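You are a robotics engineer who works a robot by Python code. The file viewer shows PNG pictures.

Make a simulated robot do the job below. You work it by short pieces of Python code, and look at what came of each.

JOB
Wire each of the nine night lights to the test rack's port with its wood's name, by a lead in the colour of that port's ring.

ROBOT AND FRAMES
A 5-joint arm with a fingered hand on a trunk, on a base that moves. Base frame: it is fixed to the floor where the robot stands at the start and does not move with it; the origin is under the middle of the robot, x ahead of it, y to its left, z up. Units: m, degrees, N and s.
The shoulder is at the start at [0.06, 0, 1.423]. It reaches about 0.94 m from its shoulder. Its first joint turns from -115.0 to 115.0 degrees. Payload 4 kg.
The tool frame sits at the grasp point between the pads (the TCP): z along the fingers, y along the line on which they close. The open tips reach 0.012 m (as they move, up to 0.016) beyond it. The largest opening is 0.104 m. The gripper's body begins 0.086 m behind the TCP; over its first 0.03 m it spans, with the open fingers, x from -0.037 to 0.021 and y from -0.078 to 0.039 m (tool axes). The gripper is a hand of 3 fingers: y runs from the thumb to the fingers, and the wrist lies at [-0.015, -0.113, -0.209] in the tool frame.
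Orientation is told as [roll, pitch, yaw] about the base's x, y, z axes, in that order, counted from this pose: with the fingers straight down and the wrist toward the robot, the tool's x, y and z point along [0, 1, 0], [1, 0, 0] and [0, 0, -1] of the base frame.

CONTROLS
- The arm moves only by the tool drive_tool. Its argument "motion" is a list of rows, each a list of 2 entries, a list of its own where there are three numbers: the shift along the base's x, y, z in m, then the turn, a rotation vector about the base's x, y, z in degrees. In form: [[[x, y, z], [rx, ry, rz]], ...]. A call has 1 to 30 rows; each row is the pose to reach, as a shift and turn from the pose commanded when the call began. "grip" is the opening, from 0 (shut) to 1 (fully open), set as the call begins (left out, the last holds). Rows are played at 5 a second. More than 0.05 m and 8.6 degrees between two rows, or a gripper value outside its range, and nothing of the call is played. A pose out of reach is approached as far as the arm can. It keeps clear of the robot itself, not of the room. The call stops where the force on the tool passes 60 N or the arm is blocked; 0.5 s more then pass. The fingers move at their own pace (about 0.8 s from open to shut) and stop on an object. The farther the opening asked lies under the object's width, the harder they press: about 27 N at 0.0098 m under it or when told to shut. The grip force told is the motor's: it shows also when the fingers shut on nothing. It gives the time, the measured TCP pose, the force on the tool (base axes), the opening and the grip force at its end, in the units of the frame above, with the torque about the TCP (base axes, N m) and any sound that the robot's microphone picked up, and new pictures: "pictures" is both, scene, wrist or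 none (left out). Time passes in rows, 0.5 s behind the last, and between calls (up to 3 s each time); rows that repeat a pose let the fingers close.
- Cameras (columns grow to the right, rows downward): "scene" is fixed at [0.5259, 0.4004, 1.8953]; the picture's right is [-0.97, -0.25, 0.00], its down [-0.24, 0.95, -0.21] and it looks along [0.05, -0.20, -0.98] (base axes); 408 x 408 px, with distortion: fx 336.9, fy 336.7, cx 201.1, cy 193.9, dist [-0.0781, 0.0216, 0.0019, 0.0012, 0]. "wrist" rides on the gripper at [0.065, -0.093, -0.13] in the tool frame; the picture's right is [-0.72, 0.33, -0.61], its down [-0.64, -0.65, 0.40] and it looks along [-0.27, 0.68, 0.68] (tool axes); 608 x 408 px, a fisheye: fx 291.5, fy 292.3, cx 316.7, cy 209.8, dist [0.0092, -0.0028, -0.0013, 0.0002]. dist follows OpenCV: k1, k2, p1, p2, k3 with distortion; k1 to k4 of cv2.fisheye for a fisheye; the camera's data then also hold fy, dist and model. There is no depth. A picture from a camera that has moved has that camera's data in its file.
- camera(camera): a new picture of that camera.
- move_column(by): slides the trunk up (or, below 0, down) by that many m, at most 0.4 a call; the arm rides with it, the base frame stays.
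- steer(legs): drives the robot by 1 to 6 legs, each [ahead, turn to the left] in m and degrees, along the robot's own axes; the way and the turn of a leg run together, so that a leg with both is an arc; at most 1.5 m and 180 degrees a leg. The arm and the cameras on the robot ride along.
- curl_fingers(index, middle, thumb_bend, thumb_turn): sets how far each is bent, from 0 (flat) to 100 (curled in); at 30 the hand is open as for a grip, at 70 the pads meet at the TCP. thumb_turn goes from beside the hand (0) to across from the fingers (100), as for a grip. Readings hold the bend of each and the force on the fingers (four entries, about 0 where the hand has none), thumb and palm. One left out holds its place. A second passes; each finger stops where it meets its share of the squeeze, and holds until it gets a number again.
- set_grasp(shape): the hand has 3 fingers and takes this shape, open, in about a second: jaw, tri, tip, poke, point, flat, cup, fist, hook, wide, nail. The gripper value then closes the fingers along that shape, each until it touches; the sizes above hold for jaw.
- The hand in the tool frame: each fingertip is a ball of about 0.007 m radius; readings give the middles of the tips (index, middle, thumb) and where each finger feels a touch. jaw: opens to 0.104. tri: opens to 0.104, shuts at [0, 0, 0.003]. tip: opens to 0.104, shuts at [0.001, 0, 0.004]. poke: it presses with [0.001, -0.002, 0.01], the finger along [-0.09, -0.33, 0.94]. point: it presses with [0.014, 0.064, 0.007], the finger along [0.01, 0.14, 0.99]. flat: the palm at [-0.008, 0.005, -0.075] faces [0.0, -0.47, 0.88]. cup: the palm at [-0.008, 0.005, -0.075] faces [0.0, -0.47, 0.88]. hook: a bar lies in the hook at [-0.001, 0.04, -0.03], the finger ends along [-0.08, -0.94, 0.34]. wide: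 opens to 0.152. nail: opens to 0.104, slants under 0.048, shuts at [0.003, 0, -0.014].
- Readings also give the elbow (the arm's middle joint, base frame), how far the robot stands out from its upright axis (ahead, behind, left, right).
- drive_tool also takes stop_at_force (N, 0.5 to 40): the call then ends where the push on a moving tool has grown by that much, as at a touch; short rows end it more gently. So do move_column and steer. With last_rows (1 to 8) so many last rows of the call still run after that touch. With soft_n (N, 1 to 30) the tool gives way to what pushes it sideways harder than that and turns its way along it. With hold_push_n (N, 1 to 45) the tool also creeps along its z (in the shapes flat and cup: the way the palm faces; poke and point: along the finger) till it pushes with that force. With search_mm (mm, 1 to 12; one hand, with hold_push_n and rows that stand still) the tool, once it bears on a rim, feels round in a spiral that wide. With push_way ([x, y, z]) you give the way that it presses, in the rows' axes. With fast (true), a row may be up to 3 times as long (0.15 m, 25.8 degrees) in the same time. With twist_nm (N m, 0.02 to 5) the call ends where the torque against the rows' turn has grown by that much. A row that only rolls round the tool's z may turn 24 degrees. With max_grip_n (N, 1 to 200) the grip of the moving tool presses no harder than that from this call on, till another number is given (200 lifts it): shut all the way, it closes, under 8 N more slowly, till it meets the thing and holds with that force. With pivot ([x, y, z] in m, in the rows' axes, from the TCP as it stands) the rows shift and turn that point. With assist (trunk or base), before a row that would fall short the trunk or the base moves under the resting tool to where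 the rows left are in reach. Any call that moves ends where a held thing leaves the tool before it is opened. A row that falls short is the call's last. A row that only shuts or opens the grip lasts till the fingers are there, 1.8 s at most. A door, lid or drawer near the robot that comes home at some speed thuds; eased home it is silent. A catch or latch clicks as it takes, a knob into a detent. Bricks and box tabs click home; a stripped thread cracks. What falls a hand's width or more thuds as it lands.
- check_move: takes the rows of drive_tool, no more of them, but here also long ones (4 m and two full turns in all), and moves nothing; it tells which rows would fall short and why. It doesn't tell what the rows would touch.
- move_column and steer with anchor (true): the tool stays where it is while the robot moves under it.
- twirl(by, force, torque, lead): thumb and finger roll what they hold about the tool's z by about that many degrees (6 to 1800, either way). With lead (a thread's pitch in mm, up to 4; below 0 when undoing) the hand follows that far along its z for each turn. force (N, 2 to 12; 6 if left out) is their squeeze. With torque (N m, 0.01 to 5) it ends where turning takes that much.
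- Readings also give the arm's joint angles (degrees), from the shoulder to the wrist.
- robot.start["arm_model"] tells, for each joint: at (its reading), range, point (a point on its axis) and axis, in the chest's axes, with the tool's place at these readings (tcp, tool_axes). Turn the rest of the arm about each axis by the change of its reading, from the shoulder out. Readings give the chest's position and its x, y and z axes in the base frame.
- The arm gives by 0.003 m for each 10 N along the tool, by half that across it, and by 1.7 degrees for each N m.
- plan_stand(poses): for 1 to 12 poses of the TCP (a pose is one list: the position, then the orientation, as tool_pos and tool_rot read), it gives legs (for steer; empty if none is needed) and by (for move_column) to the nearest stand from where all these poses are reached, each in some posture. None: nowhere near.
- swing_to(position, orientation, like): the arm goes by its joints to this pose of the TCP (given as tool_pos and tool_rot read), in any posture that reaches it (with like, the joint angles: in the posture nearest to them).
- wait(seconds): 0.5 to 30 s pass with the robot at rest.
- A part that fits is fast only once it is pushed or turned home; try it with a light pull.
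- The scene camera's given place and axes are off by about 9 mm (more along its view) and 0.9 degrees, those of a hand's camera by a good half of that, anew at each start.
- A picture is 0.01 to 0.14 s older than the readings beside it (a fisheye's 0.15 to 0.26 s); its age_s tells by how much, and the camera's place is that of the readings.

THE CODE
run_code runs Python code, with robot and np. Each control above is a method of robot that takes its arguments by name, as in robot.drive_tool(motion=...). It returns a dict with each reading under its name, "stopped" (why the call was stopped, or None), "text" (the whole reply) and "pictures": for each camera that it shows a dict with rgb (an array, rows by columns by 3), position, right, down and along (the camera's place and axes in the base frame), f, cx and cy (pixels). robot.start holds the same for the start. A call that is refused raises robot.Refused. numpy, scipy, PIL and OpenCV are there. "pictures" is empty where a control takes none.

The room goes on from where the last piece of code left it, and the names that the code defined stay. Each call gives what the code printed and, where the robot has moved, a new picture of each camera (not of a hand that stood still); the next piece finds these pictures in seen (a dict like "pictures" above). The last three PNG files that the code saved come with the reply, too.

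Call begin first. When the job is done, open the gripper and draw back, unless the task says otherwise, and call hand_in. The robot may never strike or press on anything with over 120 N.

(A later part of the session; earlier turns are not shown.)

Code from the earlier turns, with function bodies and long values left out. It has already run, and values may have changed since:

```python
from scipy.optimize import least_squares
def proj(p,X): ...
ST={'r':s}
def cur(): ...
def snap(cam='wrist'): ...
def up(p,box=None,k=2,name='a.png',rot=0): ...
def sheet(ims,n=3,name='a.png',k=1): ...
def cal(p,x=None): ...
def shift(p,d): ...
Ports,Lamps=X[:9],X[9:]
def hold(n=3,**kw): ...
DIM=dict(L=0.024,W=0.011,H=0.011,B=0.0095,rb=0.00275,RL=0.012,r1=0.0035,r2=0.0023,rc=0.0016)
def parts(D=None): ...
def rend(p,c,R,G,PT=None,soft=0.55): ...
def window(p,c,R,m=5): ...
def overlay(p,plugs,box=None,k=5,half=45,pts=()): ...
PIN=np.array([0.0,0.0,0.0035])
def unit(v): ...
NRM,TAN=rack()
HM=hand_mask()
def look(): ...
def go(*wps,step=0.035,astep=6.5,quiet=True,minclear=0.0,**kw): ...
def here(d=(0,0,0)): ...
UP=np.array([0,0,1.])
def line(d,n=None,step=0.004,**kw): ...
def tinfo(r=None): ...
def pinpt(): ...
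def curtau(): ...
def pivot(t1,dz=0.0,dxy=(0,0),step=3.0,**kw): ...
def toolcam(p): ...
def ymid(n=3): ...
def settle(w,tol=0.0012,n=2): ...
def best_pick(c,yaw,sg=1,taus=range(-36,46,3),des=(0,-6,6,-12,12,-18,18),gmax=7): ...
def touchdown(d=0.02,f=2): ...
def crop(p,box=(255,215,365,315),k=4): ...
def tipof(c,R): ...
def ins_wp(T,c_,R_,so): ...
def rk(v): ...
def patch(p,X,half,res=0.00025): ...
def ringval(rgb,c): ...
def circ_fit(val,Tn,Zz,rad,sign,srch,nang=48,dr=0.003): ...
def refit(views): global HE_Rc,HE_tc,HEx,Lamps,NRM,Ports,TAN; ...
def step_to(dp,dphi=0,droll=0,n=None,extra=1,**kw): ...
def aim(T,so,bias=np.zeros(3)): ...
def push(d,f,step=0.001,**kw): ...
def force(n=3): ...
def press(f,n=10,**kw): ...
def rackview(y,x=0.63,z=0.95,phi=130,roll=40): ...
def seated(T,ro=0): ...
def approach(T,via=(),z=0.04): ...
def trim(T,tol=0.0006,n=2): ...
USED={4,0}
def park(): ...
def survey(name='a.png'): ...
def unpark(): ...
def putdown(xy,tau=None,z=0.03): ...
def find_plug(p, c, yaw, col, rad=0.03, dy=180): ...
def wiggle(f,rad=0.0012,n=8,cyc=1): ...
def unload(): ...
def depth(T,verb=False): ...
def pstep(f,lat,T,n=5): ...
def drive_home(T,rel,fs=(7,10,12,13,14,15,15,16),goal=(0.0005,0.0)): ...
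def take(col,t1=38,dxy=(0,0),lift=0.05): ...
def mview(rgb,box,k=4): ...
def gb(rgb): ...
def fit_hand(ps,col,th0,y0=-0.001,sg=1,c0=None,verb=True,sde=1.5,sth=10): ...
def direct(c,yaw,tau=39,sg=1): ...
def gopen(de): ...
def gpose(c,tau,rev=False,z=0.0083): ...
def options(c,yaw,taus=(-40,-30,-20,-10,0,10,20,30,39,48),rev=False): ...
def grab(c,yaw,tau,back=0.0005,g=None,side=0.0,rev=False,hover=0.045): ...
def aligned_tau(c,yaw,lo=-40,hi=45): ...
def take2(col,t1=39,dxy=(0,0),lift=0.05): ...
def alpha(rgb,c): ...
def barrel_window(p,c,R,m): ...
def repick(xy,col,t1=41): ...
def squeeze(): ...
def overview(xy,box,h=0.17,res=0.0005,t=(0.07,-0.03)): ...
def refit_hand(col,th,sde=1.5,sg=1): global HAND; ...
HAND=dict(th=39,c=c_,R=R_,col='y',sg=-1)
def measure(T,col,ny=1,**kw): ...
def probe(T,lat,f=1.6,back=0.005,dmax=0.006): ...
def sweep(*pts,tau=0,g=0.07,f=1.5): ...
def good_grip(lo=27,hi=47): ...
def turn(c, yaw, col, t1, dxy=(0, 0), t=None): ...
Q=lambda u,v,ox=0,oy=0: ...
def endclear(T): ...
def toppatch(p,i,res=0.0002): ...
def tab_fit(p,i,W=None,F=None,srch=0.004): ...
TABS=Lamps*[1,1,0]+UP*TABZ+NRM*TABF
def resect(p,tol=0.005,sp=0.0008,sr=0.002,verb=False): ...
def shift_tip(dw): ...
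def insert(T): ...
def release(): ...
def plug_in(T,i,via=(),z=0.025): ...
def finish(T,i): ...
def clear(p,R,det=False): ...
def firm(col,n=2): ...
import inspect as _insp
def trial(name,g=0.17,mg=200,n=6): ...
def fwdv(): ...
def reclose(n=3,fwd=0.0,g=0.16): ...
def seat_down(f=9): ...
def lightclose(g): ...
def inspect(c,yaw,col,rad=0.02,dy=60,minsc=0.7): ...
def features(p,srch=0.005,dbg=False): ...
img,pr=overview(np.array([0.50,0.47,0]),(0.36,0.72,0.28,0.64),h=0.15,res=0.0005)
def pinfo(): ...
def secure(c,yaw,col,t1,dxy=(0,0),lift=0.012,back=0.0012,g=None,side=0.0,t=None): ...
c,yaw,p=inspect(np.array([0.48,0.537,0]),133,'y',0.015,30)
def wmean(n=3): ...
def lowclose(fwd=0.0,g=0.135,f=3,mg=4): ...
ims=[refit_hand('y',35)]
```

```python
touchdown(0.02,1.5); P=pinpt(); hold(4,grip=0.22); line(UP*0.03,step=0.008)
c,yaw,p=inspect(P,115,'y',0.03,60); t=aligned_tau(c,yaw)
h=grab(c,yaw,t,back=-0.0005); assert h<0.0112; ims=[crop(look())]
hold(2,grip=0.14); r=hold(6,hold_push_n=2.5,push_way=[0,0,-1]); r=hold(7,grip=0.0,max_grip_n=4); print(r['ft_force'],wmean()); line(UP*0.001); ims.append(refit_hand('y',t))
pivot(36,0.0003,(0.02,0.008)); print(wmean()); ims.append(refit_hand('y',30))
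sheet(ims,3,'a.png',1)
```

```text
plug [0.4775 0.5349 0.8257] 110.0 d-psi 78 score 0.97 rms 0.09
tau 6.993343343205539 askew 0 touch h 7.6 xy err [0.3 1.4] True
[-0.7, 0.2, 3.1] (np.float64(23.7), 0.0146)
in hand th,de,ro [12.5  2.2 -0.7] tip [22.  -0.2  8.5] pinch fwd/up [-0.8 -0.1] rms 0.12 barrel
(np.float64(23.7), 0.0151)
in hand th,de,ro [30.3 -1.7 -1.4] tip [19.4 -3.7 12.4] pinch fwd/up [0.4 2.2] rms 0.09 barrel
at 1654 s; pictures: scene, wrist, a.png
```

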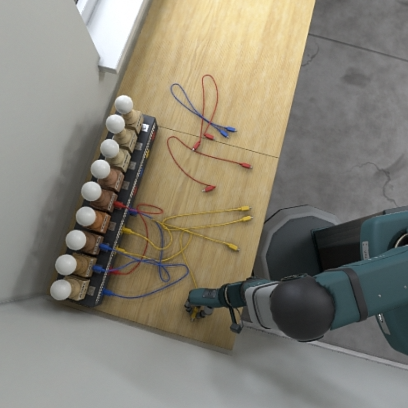

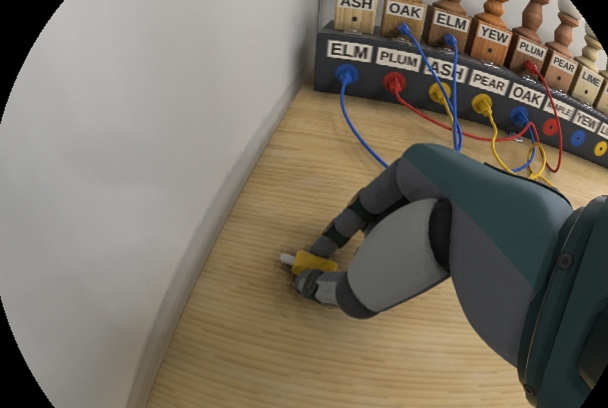

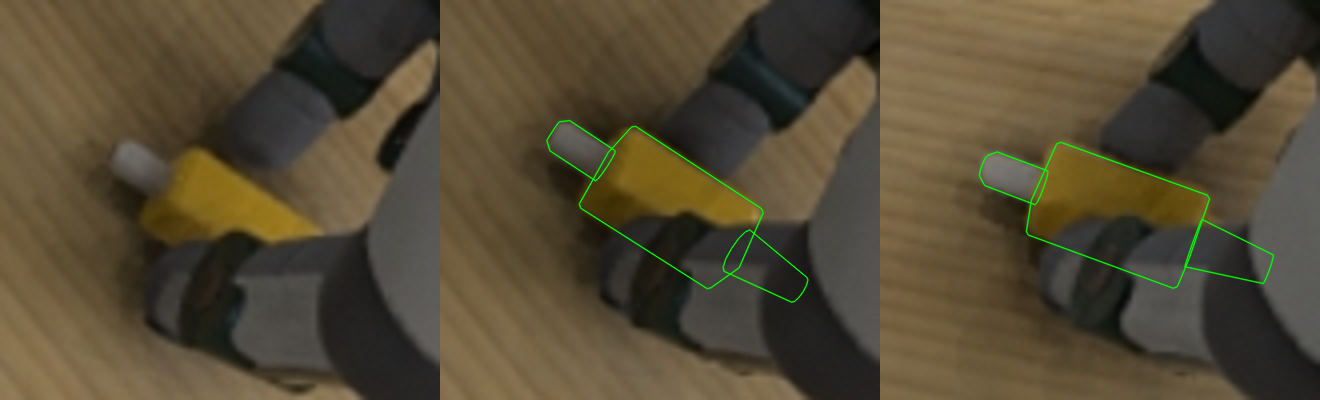

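```python
tinfo(); hold(2,grip=0.15); touchdown(0.004,1.5); tinfo(); hold(8,grip=0.0,max_grip_n=8); tinfo(); print(wmean()); ims=[refit_hand('y',33)]
sheet(ims,3,'a.png',1)
```

```text
w 0.0151 gf 4.2 ff [2.1, 0.1, 0.0, 0.0, 4.9, 0.0] tips [0.0015, 0.0109, 0.0031] [0.0003, -0.0128, 0.0021] touch [[0.0002, 0.0044, 0.003], None, [-0.0032, -0.0107, 0.0072]] F [0.1, -0.4, 3.1] pos [0.4952, 0.5411, 0.8313]
  w 0.014 gf 2.1 ff [1.3, 0.1, 0.0, 0.0, 2.2, 0.0] tips [0.0008, 0.0128, 0.0041] [0.0009, -0.0119, 0.0025] touch [[-0.0014, 0.0078, 0.0038], None, [-0.0019, -0.0099, 0.0066]] F [1.1, 0.3, 2.0] pos [0.495, 0.5414, 0.8311]
  w 0.014 gf 3.4 ff [2.0, 0.1, 0.0, 0.1, 2.8, 0.0] tips [0.0009, 0.0118, 0.003] [-0.0003, -0.0115, 0.0014] touch [[-0.0004, 0.0062, 0.0031], None, [0.0004, -0.0078, 0.005]] F [-0.9, 0.4, 0.3] pos [0.4978, 0.5421, 0.8316]
(np.float64(23.3), 0.014)
in hand th,de,ro [42.1 -5.5 -1.6] tip [15.8 -2.6 19.3] pinch fwd/up [-0.7 -1.1] rms 0.12 barrel
at 1660 s; pictures: scene, wrist, a.png
```

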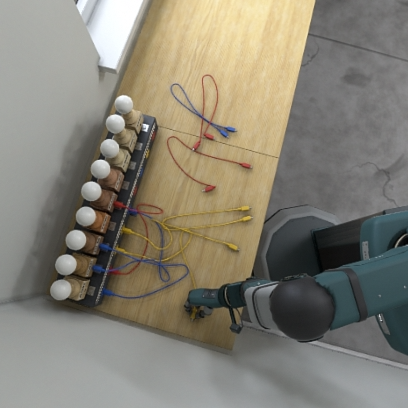

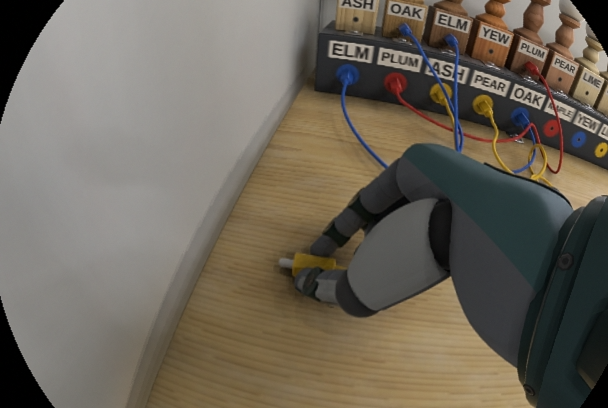

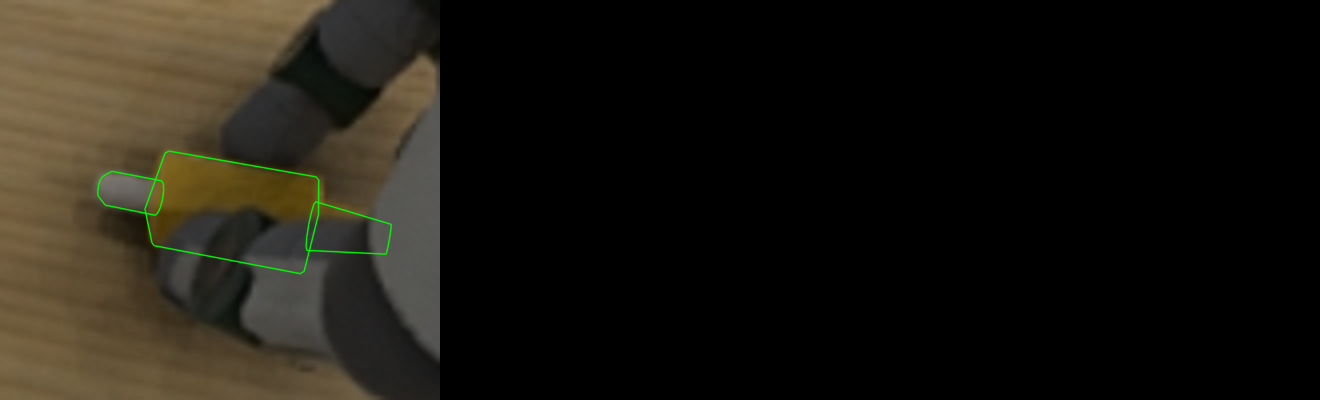

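```python
line(UP*0.0005); hold(5,grip=0.0,max_grip_n=200); tinfo(); ims=[refit_hand('y',36)]
line(UP*0.01,step=0.004); hold(3); tinfo(); print(wmean()); ims.append(refit_hand('y',36)); endclear(Lamps[0])
sheet(ims,3,'a.png',1)
```

```text
w 0.0122 gf 12.0 ff [9.8, 0.1, 0.1, 0.0, 10.6, 0.0] tips [0.0013, 0.0116, 0.0026] [0.0003, -0.0108, 0.0021] touch [[-0.0005, 0.0073, 0.0029], None, [0.0002, -0.0068, 0.0033]] F [0.4, -0.3, 0.0] pos [0.4978, 0.542, 0.8317]
in hand th,de,ro [38.7 -3.8 -1.1] tip [16.  -0.9 19.8] pinch fwd/up [-1.  -2.8] rms 0.11 barrel
  w 0.0121 gf 12.4 ff [9.7, 0.1, 0.0, 0.0, 9.6, 0.1] tips [0.0013, 0.0116, 0.0026] [0.0003, -0.0108, 0.0021] touch [[0.0005, 0.0072, 0.0031], None, [0.0006, -0.0049, 0.0032]] F [0.0, 1.1, -0.8] pos [0.4971, 0.5423, 0.8406]
(np.float64(22.4), 0.0121)
in hand th,de,ro [37.6 -4.2 -0.8] tip [15.9 -0.5 20.4] pinch fwd/up [-1.1 -3.7] rms 0.11 barrel
[  4.  77.  50.  25. 141.] {'table': (0.0854, 0), 'rack': (-0.0001, 0), 'lamps': (0.0138, 5), 'bulbs': (0.0332, 13), 'wall': (0.0712, 5), 'plugs': (0.0052, 1)}
at 1667 s; pictures: scene, wrist, a.png
```

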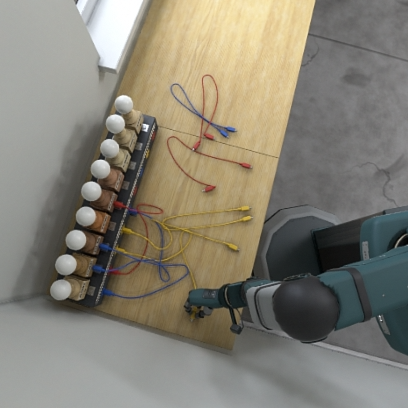

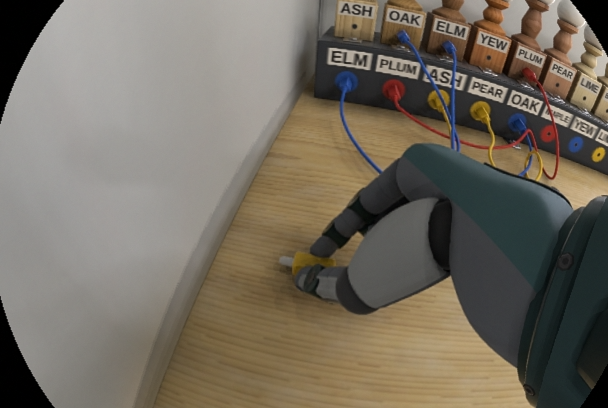

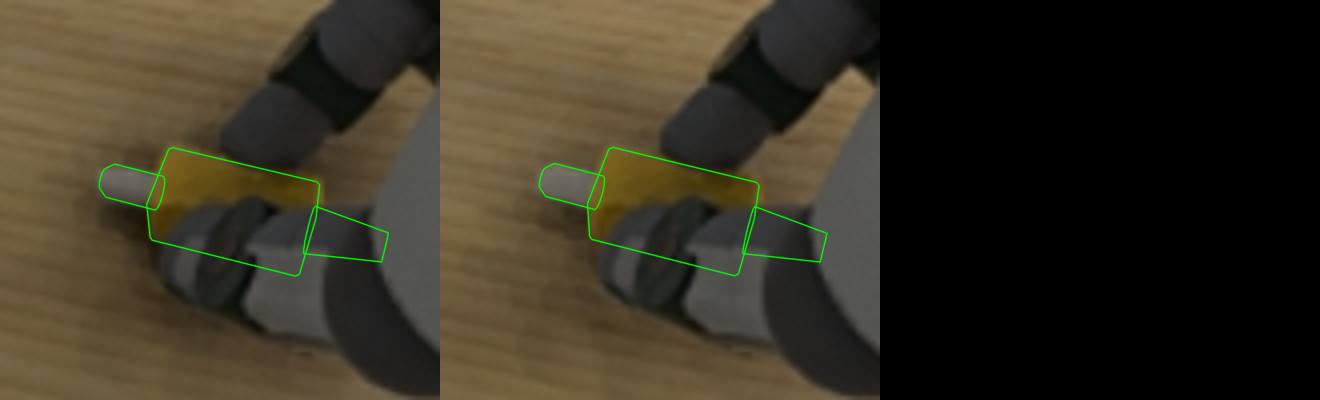

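```python
print(DIM)
p=cal(snap()); up(p,(262,232,352,300),10,'a.png')
```

```text
{'L': 0.0245, 'W': 0.0118, 'H': 0.0105, 'B': 0.0095, 'rb': 0.00275, 'RL': 0.012, 'r1': 0.0038, 'r2': 0.0023, 'rc': 0.0016}
at 1667 s; pictures: a.png
```

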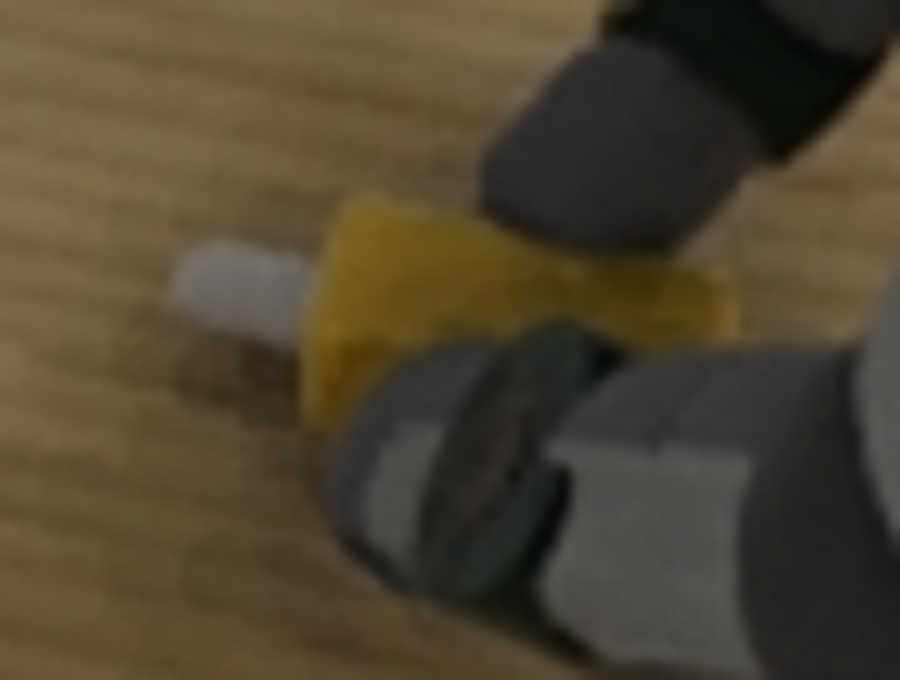

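```python
src=_insp.getsource(fit_hand).replace('def fit_hand(ps,col,th0,y0=-0.001,sg=1,c0=None,verb=True,sde=1.5,sth=10):','def fit_hand(ps,col,th0,y0=-0.001,sg=1,c0=None,verb=True,sde=1.5,sth=10,ro0=None,sy=0.2):\n    ro0=RO0[0] if ro0 is None else ro0').replace('th0,0,0]','th0,0,ro0]').replace('0.5*z[5]/3','0.5*(z[5]-ro0)/3').replace('y0*1e3)/0.2','y0*1e3)/sy').replace("**2)),2),'barrel'","**2)),3),'barrel'")
RO0=[0]; exec(src); ims=[]
for ro in (0,20,45,70,-20,-45):
    c_,R_=fit_hand([p],'y',36,0.0,ro0=ro,sde=4,sy=1.5); ims.append(overlay(toolcam(p),[(c_,R_)],(255,215,365,315),4))
sheet(ims,3,'a.png',1)
```

```text
in hand th,de,ro [35. -6. -1.] tip [17.1 -2.3 17.8] pinch fwd/up [-0.6 -1.9] rms 0.092 barrel
in hand th,de,ro [34.6 -6.8 20.6] tip [17.3 -2.6 17.4] pinch fwd/up [-0.5 -1.5] rms 0.093 barrel
in hand th,de,ro [35.9 -8.8 40.3] tip [18.1 -4.2 15. ] pinch fwd/up [-0.1  0.4] rms 0.096 barrel
in hand th,de,ro [36.6 -7.3 73.2] tip [17.9 -4.  15.2] pinch fwd/up [ 0.1 -0.8] rms 0.086 barrel
in hand th,de,ro [ 37.1  -6.3 -20.1] tip [17.5 -3.3 16.2] pinch fwd/up [-0.1  0.7] rms 0.082 barrel
in hand th,de,ro [ 36.5  -7.5 -46.4] tip [17.8 -3.7 15.6] pinch fwd/up [-0.1  1.2] rms 0.087 barrel
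at 1667 s; pictures: a.png
```

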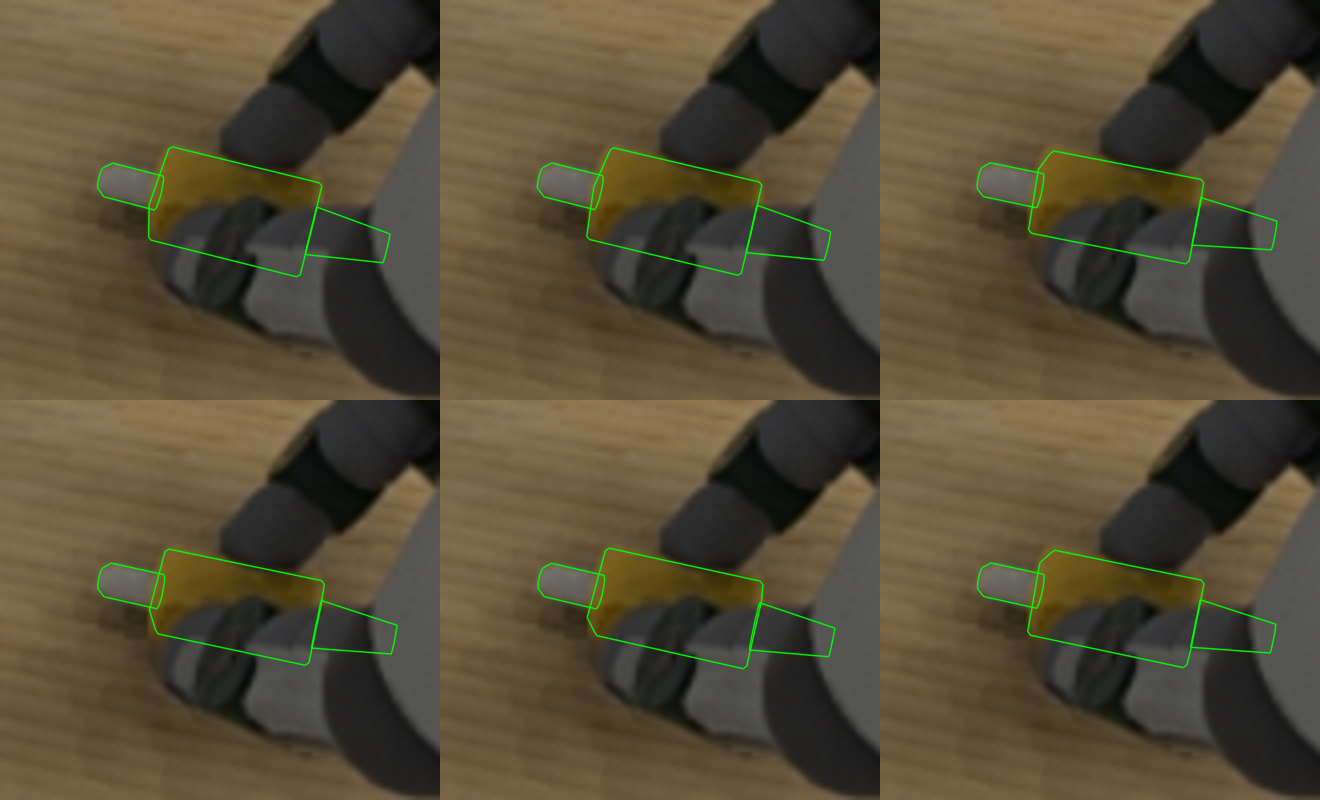

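```python
line(np.array([0.03,0.006,0]),step=0.005); touchdown(0.02,1.5); P=pinpt(); hold(4,grip=0.22); line(UP*0.03,step=0.008)
c,yaw,p=inspect(P,100,'y',0.03,60); print(aligned_tau(c,yaw)); up(p,(120,170,380,370),4,'b.png')
```

```text
plug [0.5299 0.5504 0.8257] 84.2 d-psi 54 score 0.97 rms 0.08
28.432012562097434
at 1677 s; pictures: scene, wrist, b.png
```

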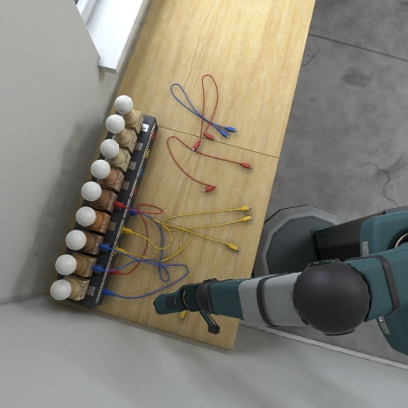

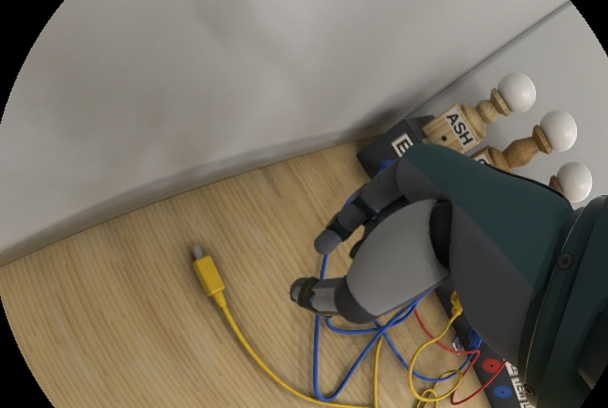

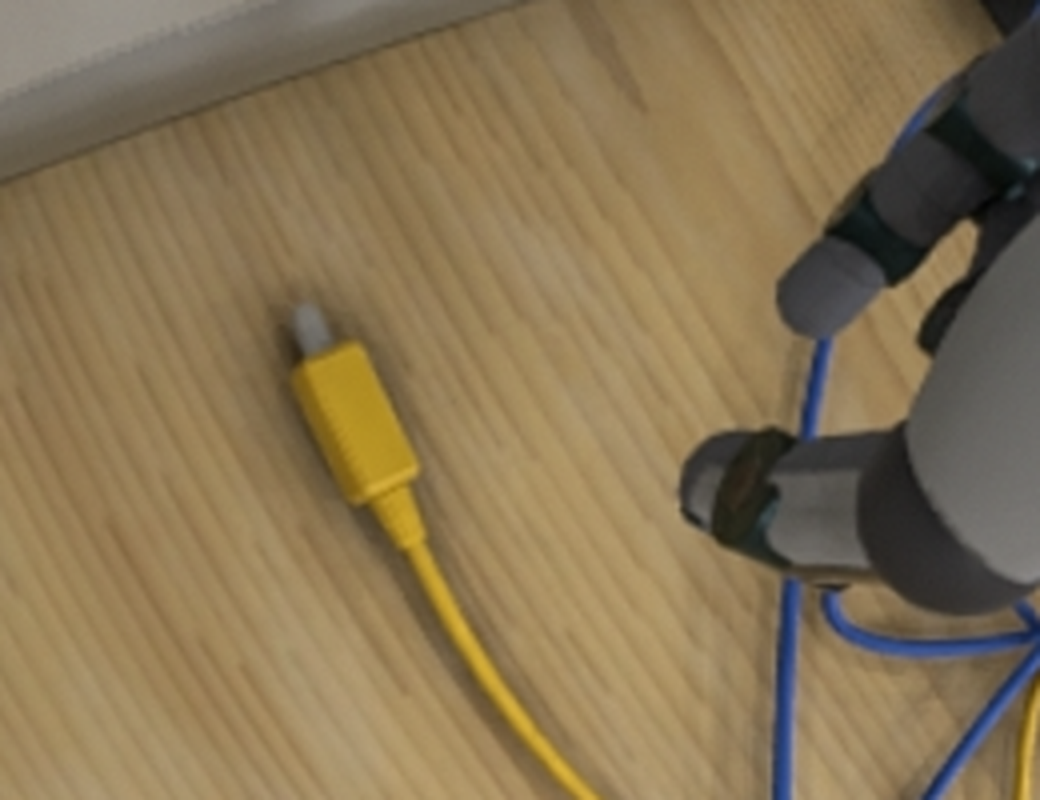

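```python
ims=secure(c,yaw,'y',31,t=31,back=0.002); print(wmean()); endclear(Lamps[0]); sheet(ims,3,'a.png',1)
```

```text
tau 31 askew 2 touch h 9.0 xy err [0.7 0.2] True
light 0.0112 2.9 2.6
in hand th,de,ro [29.4 -1.5 -0.6] tip [18.9 -0.6 17.7] pinch fwd/up [-1.7 -3.1] rms 0.091 barrel
  w 0.0086 gf 11.9 ff [9.9, 0.0, 0.0, 0.0, 10.3, 0.1] tips [0.0019, 0.01, 0.0034] [-0.0001, -0.011, 0.0035] touch [[0.0021, 0.006, 0.0035], None, [0.0, -0.0058, 0.0027]] F [0.9, -0.3, 0.4] pos [0.5302, 0.5469, 0.8325]
in hand th,de,ro [30.5 -1.4 -1.7] tip [18.6 -0.8 18.1] pinch fwd/up [-1.7 -3.1] rms 0.091 barrel
gf 12.2
(np.float64(21.6), 0.0093)
[  5.  79.  44.  32. 133.] {'table': (0.0862, 0), 'rack': (0.0007, 0), 'lamps': (0.0123, 0), 'bulbs': (0.0254, 13), 'wall': (0.0703, 5), 'plugs': (0.0015, 1)}
at 1690 s; pictures: scene, wrist, a.png
```

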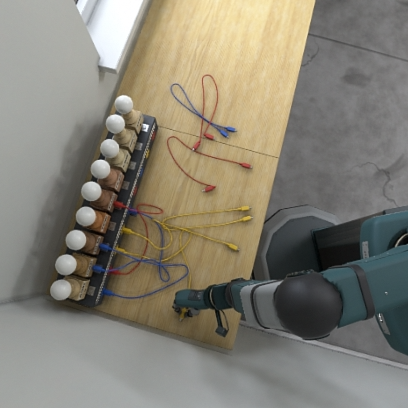

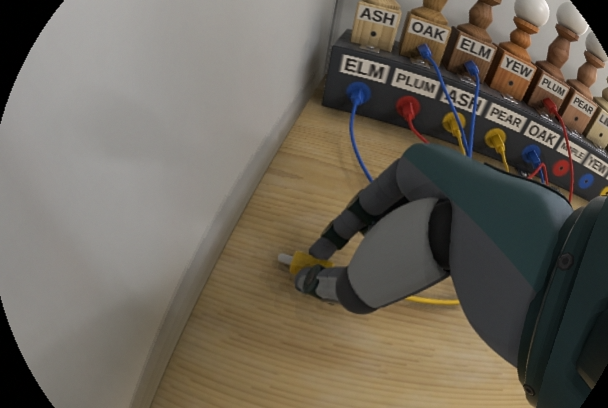

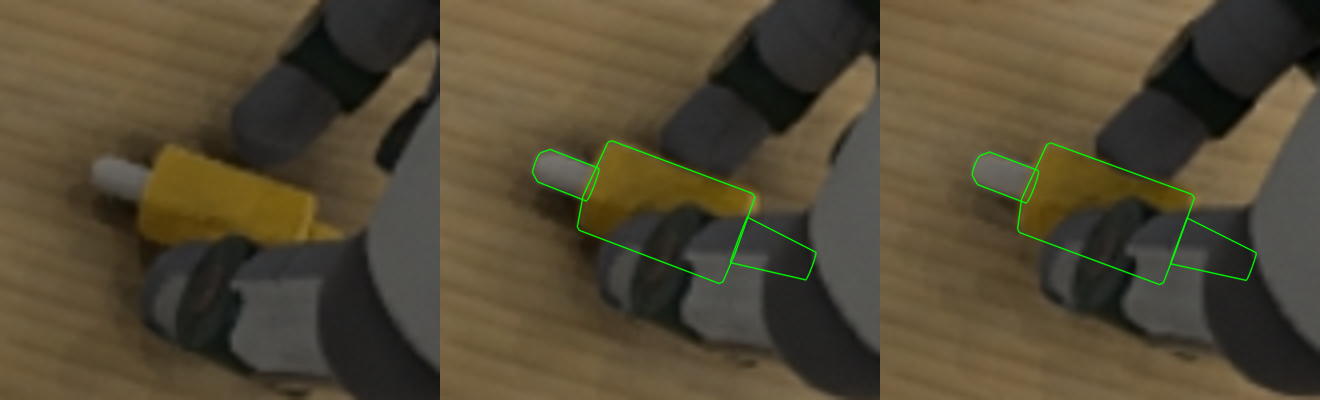

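```python
line(UP*0.05,step=0.008); T=Lamps[0]
ims=approach(T,via=[(np.array([0.58,0.52,0.96]),140,70),(np.array([0.66,0.53,0.98]),150,115)],z=0.025); tinfo(); endclear(T)
sheet(ims,3,'a.png',1); up(look(),None,1.5,'b.png')
```

```text
F [-0.6 -0.3 -0.5]
th,de [33.4 -0.4] tip rel [-15.2  -2.   -0.8] dir [ 1.6 -2.2] feat 0 shift 0.0
th,de [32.5 -0.9] tip rel [-6.   0.4  0.6] dir [-0.1  0.5] feat 0 shift 0.0
  w 0.0085 gf 12.2 ff [11.2, 0.0, 0.0, 0.0, 11.1, 0.0] tips [0.0006, 0.0108, 0.0039] [0.0009, -0.0115, 0.0028] touch [[0.0003, 0.0061, 0.0041], None, [0.001, -0.0059, 0.0034]] F [-0.1, 0.0, -1.4] pos [0.7792, 0.5427, 0.9278]
[  5.  78.  47.  28. 134.] {'table': (0.0853, 0), 'rack': (-0.0002, 0), 'lamps': (0.0126, 0), 'bulbs': (0.0287, 13), 'wall': (0.0702, 5), 'plugs': (0.0028, 1)}
at 1700 s; pictures: scene, wrist, a.png, b.png
```

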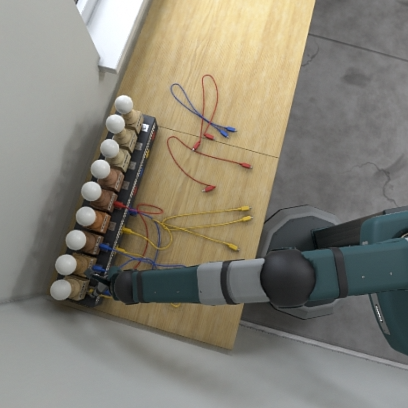

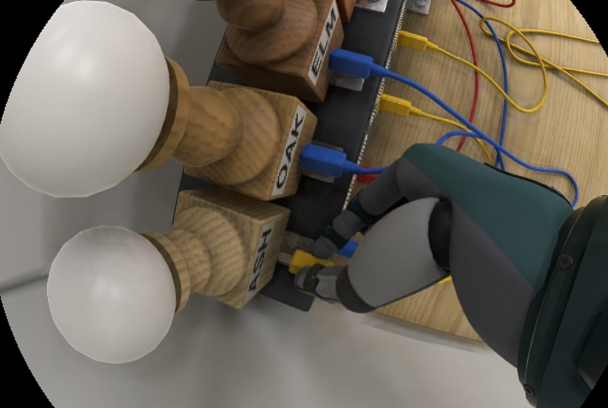

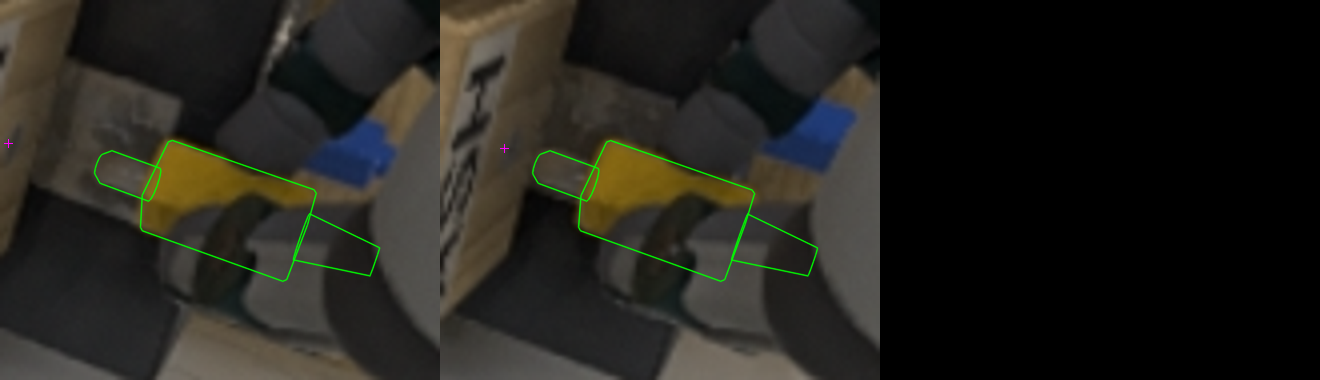

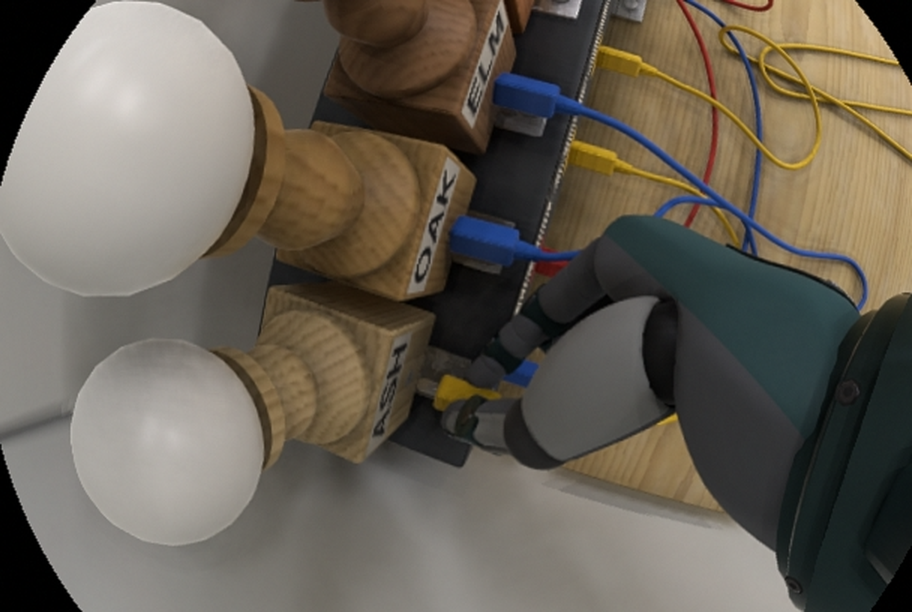

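```python
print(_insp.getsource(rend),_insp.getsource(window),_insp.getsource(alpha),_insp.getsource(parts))
COLS=list('bryybrbyr')+list('ybbbryyrr')
SEAT=np.r_[Ports,Lamps]-NRM*DIM['L']/2
ROLLS={}
def plug_feat(p,i,verb=False):
    T_=np.r_[Ports,Lamps][i]; c0=SEAT[i]; uv=proj(p,c0); 
    if not(25<uv[0]<583 and 20<uv[1]<388) or np.linalg.norm(c0-p['position'])>0.32: return None
    v=unit(c0-p['position'])
    if abs(v@NRM)>0.75: return None
    e1=unit(np.cross(v,UP+0.01)); e2=np.cross(v,e1); AL=alpha(p['rgb'],COLS[i]); PT=parts(); best=None
    for ro in ([ROLLS[i]] if i in ROLLS else [0,45,90,135]):
        z=np.array([0,0,ro*1.])
        for soft,m in ((1.0,6),(0.55,3)):
            G=window(p,c0+(e1*z[0]+e2*z[1])*1e-3,seated(T_,z[2])[1],m)
            G=G[(G[:,0]>=0)&(G[:,0]<608)&(G[:,1]>=0)&(G[:,1]<408)]
            if len(G)==0 or (HM[G[:,1],G[:,0]]>0).mean()>0.1: return None
            G=G[HM[G[:,1],G[:,0]]==0]; a=AL[G[:,1],G[:,0]]
            f=lambda z:rend(p,c0+(e1*z[0]+e2*z[1])*1e-3,seated(T_,z[2])[1],G,PT,soft)-a
            r=least_squares(f,z,x_scale=[1,1,10],loss='soft_l1',f_scale=0.3,max_nfev=15); z=r.x
        e=np.sqrt(np.mean(r.fun**2))
        if best is None or e<best[0]: best=(e,z)
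    e,z=best; c=c0+(e1*z[0]+e2*z[1])*1e-3
    if verb: print(i,'rms',round(e,3),'off',(rk(c-c0)*1e3).round(1),'roll',round(z[2]))
    return e,c,z[2]
p=look(); ims=[]
for i in sorted(USED):
    r=plug_feat(p,i,True)
    if r: ims.append(overlay(p,[(r[1],seated(SEAT[i],r[2])[1])],half=45,k=4))
sheet(ims,4,'a.png',1)
```

```text
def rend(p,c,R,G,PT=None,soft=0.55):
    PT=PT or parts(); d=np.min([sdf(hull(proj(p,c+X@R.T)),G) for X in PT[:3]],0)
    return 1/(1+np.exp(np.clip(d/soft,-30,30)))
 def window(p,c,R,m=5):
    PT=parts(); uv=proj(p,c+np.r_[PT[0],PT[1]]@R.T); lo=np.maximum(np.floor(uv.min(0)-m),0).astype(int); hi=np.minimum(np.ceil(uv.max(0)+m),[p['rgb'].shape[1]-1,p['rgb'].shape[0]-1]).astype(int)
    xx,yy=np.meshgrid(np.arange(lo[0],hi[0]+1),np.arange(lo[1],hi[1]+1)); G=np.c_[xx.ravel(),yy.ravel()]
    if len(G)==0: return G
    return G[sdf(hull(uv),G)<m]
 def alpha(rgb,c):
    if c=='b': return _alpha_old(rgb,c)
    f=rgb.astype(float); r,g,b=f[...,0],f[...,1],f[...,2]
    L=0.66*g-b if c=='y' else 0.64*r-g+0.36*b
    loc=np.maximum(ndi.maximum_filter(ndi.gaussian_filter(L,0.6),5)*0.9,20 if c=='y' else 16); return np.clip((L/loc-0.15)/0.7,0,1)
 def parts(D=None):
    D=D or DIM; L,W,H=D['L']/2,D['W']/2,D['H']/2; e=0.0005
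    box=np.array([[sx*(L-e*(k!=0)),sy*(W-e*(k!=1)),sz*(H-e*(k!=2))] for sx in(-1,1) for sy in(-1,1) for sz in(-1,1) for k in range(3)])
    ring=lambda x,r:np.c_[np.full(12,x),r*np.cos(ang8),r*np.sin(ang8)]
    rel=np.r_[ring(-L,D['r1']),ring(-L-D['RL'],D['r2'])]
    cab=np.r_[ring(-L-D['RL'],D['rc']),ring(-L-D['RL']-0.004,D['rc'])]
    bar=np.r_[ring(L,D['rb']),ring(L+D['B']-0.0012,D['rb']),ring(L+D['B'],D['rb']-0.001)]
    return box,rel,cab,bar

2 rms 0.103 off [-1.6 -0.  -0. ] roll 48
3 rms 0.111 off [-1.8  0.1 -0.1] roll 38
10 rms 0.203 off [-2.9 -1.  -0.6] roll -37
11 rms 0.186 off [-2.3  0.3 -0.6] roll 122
at 1701 s; pictures: scene, wrist, a.png
```

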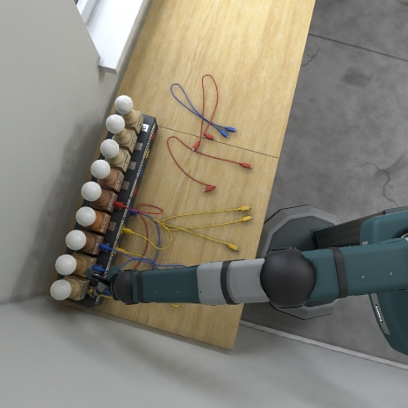

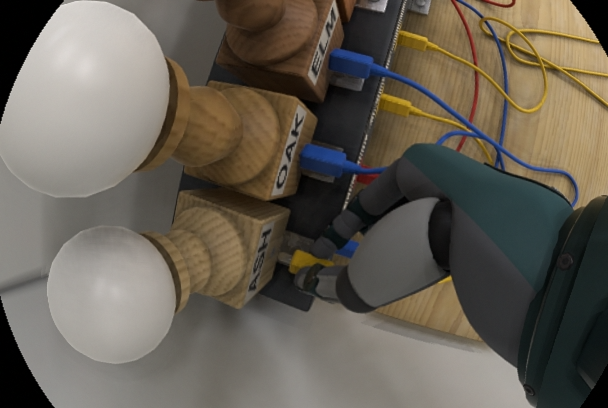

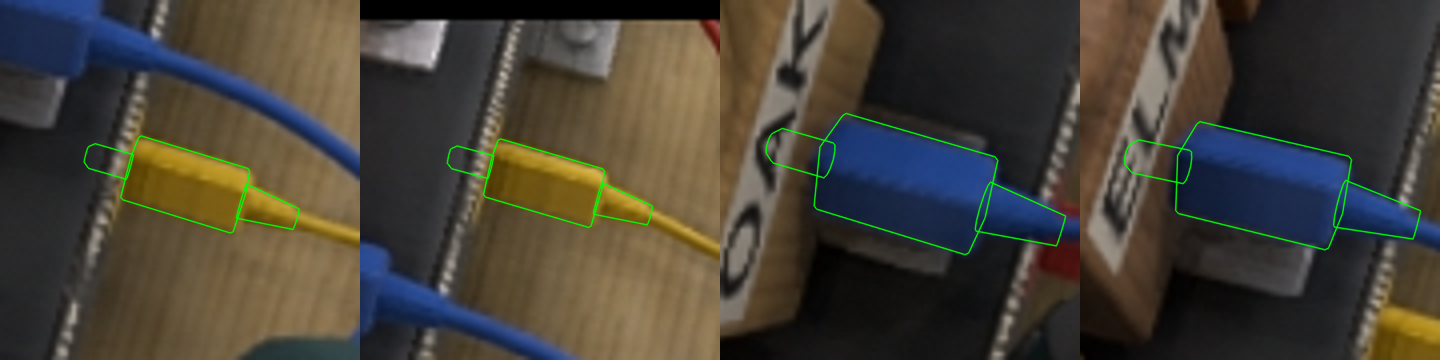

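```python
def resect(p,tol=0.005,sp=0.0008,sr=0.002,verb=False):
    d=np.zeros(6); o=[]; XX=np.r_[Ports,Lamps,TABS]; PF=None
    for it in range(2):
        o=features(shift(p,d),tol)
        if PF is None:
            PF=[]
            if len(o)<3:
                for i in sorted(USED,key=lambda i:np.linalg.norm(SEAT[i]-p['position']))[:8]:
                    r=plug_feat(p,i)
                    if r and r[0]<0.23 and np.linalg.norm(r[1]-SEAT[i])<0.005:
                        ROLLS.setdefault(i,r[2]); u=proj(p,r[1]); t=unit(proj(p,r[1]+NRM*0.005)-u); PF.append((i,u,t))
        if len(o)+len(PF)<2: break
        X=XX[[i for i,_ in o]]; U=np.array([u for _,u in o]); sg=np.array([0.2 if i<18 else 0.3 for i,_ in o])[:,None]
        def f(d):
            q=shift(p,d); e=[((proj(q,X)-U)/sg).ravel()] if len(o) else []
            for i,u,t in PF: v=proj(q,SEAT[i]-NRM*0.001)-u; e.append([v@t/2.0,(v[0]*t[1]-v[1]*t[0])/0.45])
            return np.r_[np.concatenate(e),d[:3]/sp,d[3:]/sr]
        r=least_squares(f,d,x_scale=0.001,loss='soft_l1',f_scale=2); d=r.x
    if verb: print('resect',[i for i,_ in o],[i for i,_,_ in PF],'d mm',(d[:3]*1e3).round(1))
    return shift(p,d),o+PF,d
im=measure(T,'y'); im2=trim(T); rel,im3=probe(T,(0,0.0003),f=2.0,dmax=0.004); tinfo()
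sheet([im,im3,crop(look(),(255,225,325,289),6)[:380]],3,'a.png',1)
```

```text
th,de [32.6 -1.1] tip rel [-5.4  1.1  1.8] dir [0.1 0.7] feat 4 shift 1.5
th,de [33.1 -1.3] tip rel [-5.4  0.5  0.9] dir [0.6 0.4] feat 4 shift 1.7
th,de [33.5 -1.4] tip rel [-3.9  1.   0.7] dir [1.  0.3] feat 4 shift 1.4
probe [0.  0.3] -> [ 1.7 -1.5 -1.3] stop tips 0.0024 -0.0001
  w 0.009 gf 12.5 ff [11.0, 0.0, 0.0, 0.1, 11.1, 0.0] tips [0.0024, 0.0098, 0.0038] [-0.0001, -0.0112, 0.0031] touch [[0.0013, 0.0064, 0.0032], None, [-0.0001, -0.0063, 0.0023]] F [-0.5, 0.2, -0.1] pos [0.7856, 0.539, 0.927]
at 1711 s; pictures: scene, wrist, a.png
```

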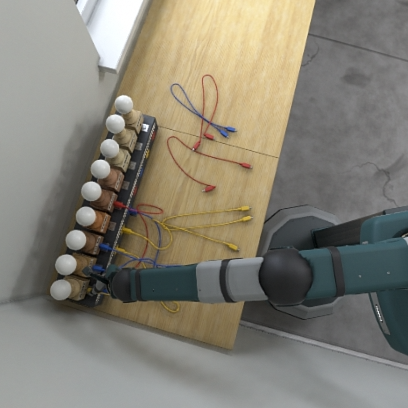

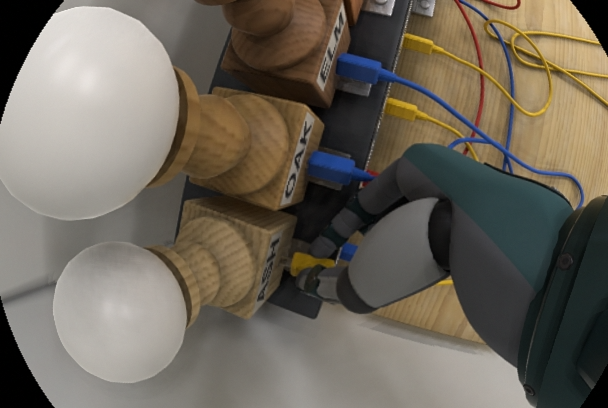

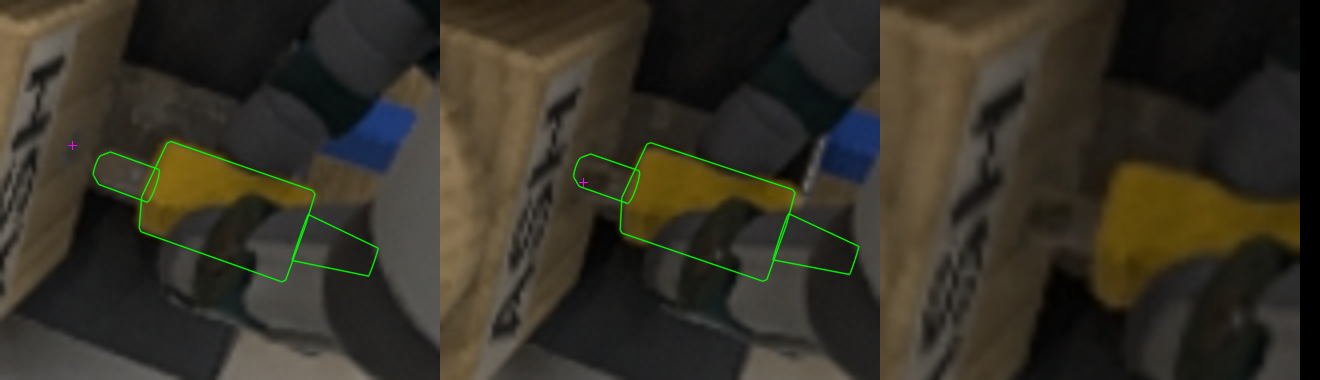

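```python
ims=[]
for f in (3,5,7):
    lat=np.clip(np.array([0.0006,0.0002])-rel[1:],-0.0016,0.0016)*0.8
    rel,im,sn,ft=pstep(f,lat,T); ims.append(im); print(ST['r']['grip_force'],ST['r']['width'])
sheet(ims,3,'a.png',1)
```

```text
p 3 rel [ 2.6 -0.5 -0.1] F [-2.8 -0.9  0.2] tx 0.001 0.0014  
18.4 0.0087
 p 5 rel [ 2.9 -0.3 -0.4] F [-4.5 -1.6  0.2] tx 0.001 0.0003  
27.1 0.0084
 p 7 rel [3.9 0.2 0.7] F [-5.2 -1.7 -0.6] tx 0.001 0.0003  
27.4 0.0084
at 1716 s; pictures: scene, wrist, a.png
```

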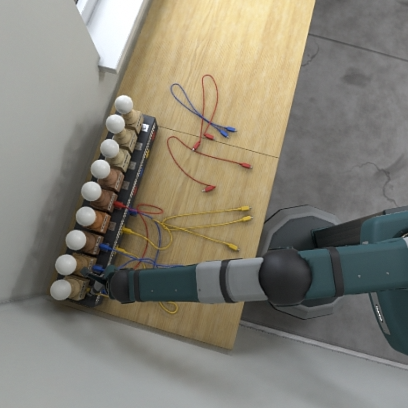

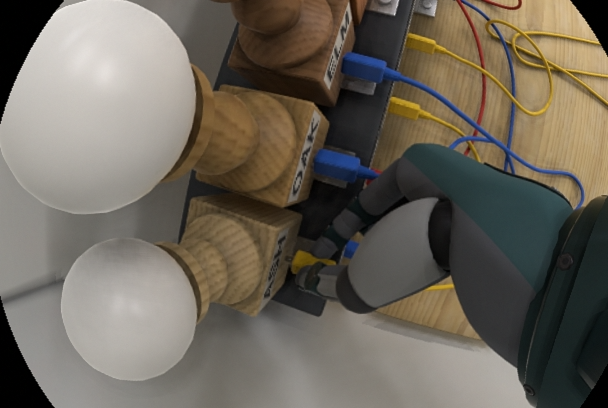

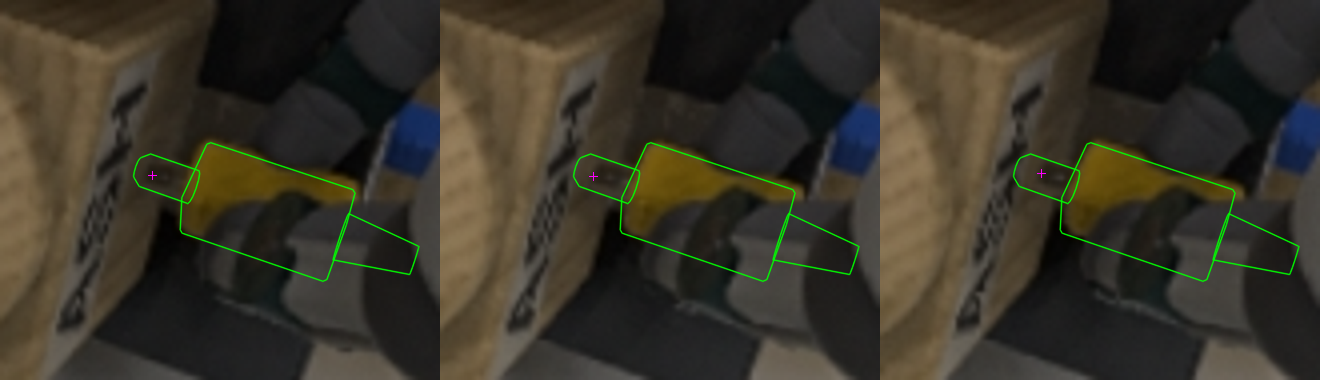

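```python
ok,im=drive_home(T,rel,fs=(9,11,12,13,14,15,15,16),goal=(0.0004,0.0003)); unload(); ims=[im]; print(ok)
if ok:
    hold(4,grip=0.14); z=cur()[1][:,2]; line(-NRM*0.004-z*0.004,step=0.003); line(-z*0.012,step=0.004); line(-z*0.02,step=0.006,grip=0.21); go(here(-NRM*0.03+UP*0.03)); ims.append(finish(T,9))
sheet(ims,3,'a.png',1)
```

```text
p 9 rel [ 5.8  0.7 -0.4] F [-8.9 -1.6  0.2] tx 0.001 0.0003  
 p 11 rel [6.8 0.8 0.2] F [-9.4 -1.7 -2. ] tx 0.001 0.0003  
 p 12 rel [9.  0.9 1.3] F [-8.3 -2.7 -1. ] tx 0.001 0.0003  snap
 p 13 rel [10.2  1.   1.2] F [-11.9  -4.7   0.8] tx 0.001 0.0005  
unloaded [-0.1 -1.8 -0.9]
True
at 1740 s; pictures: scene, wrist, a.png
```

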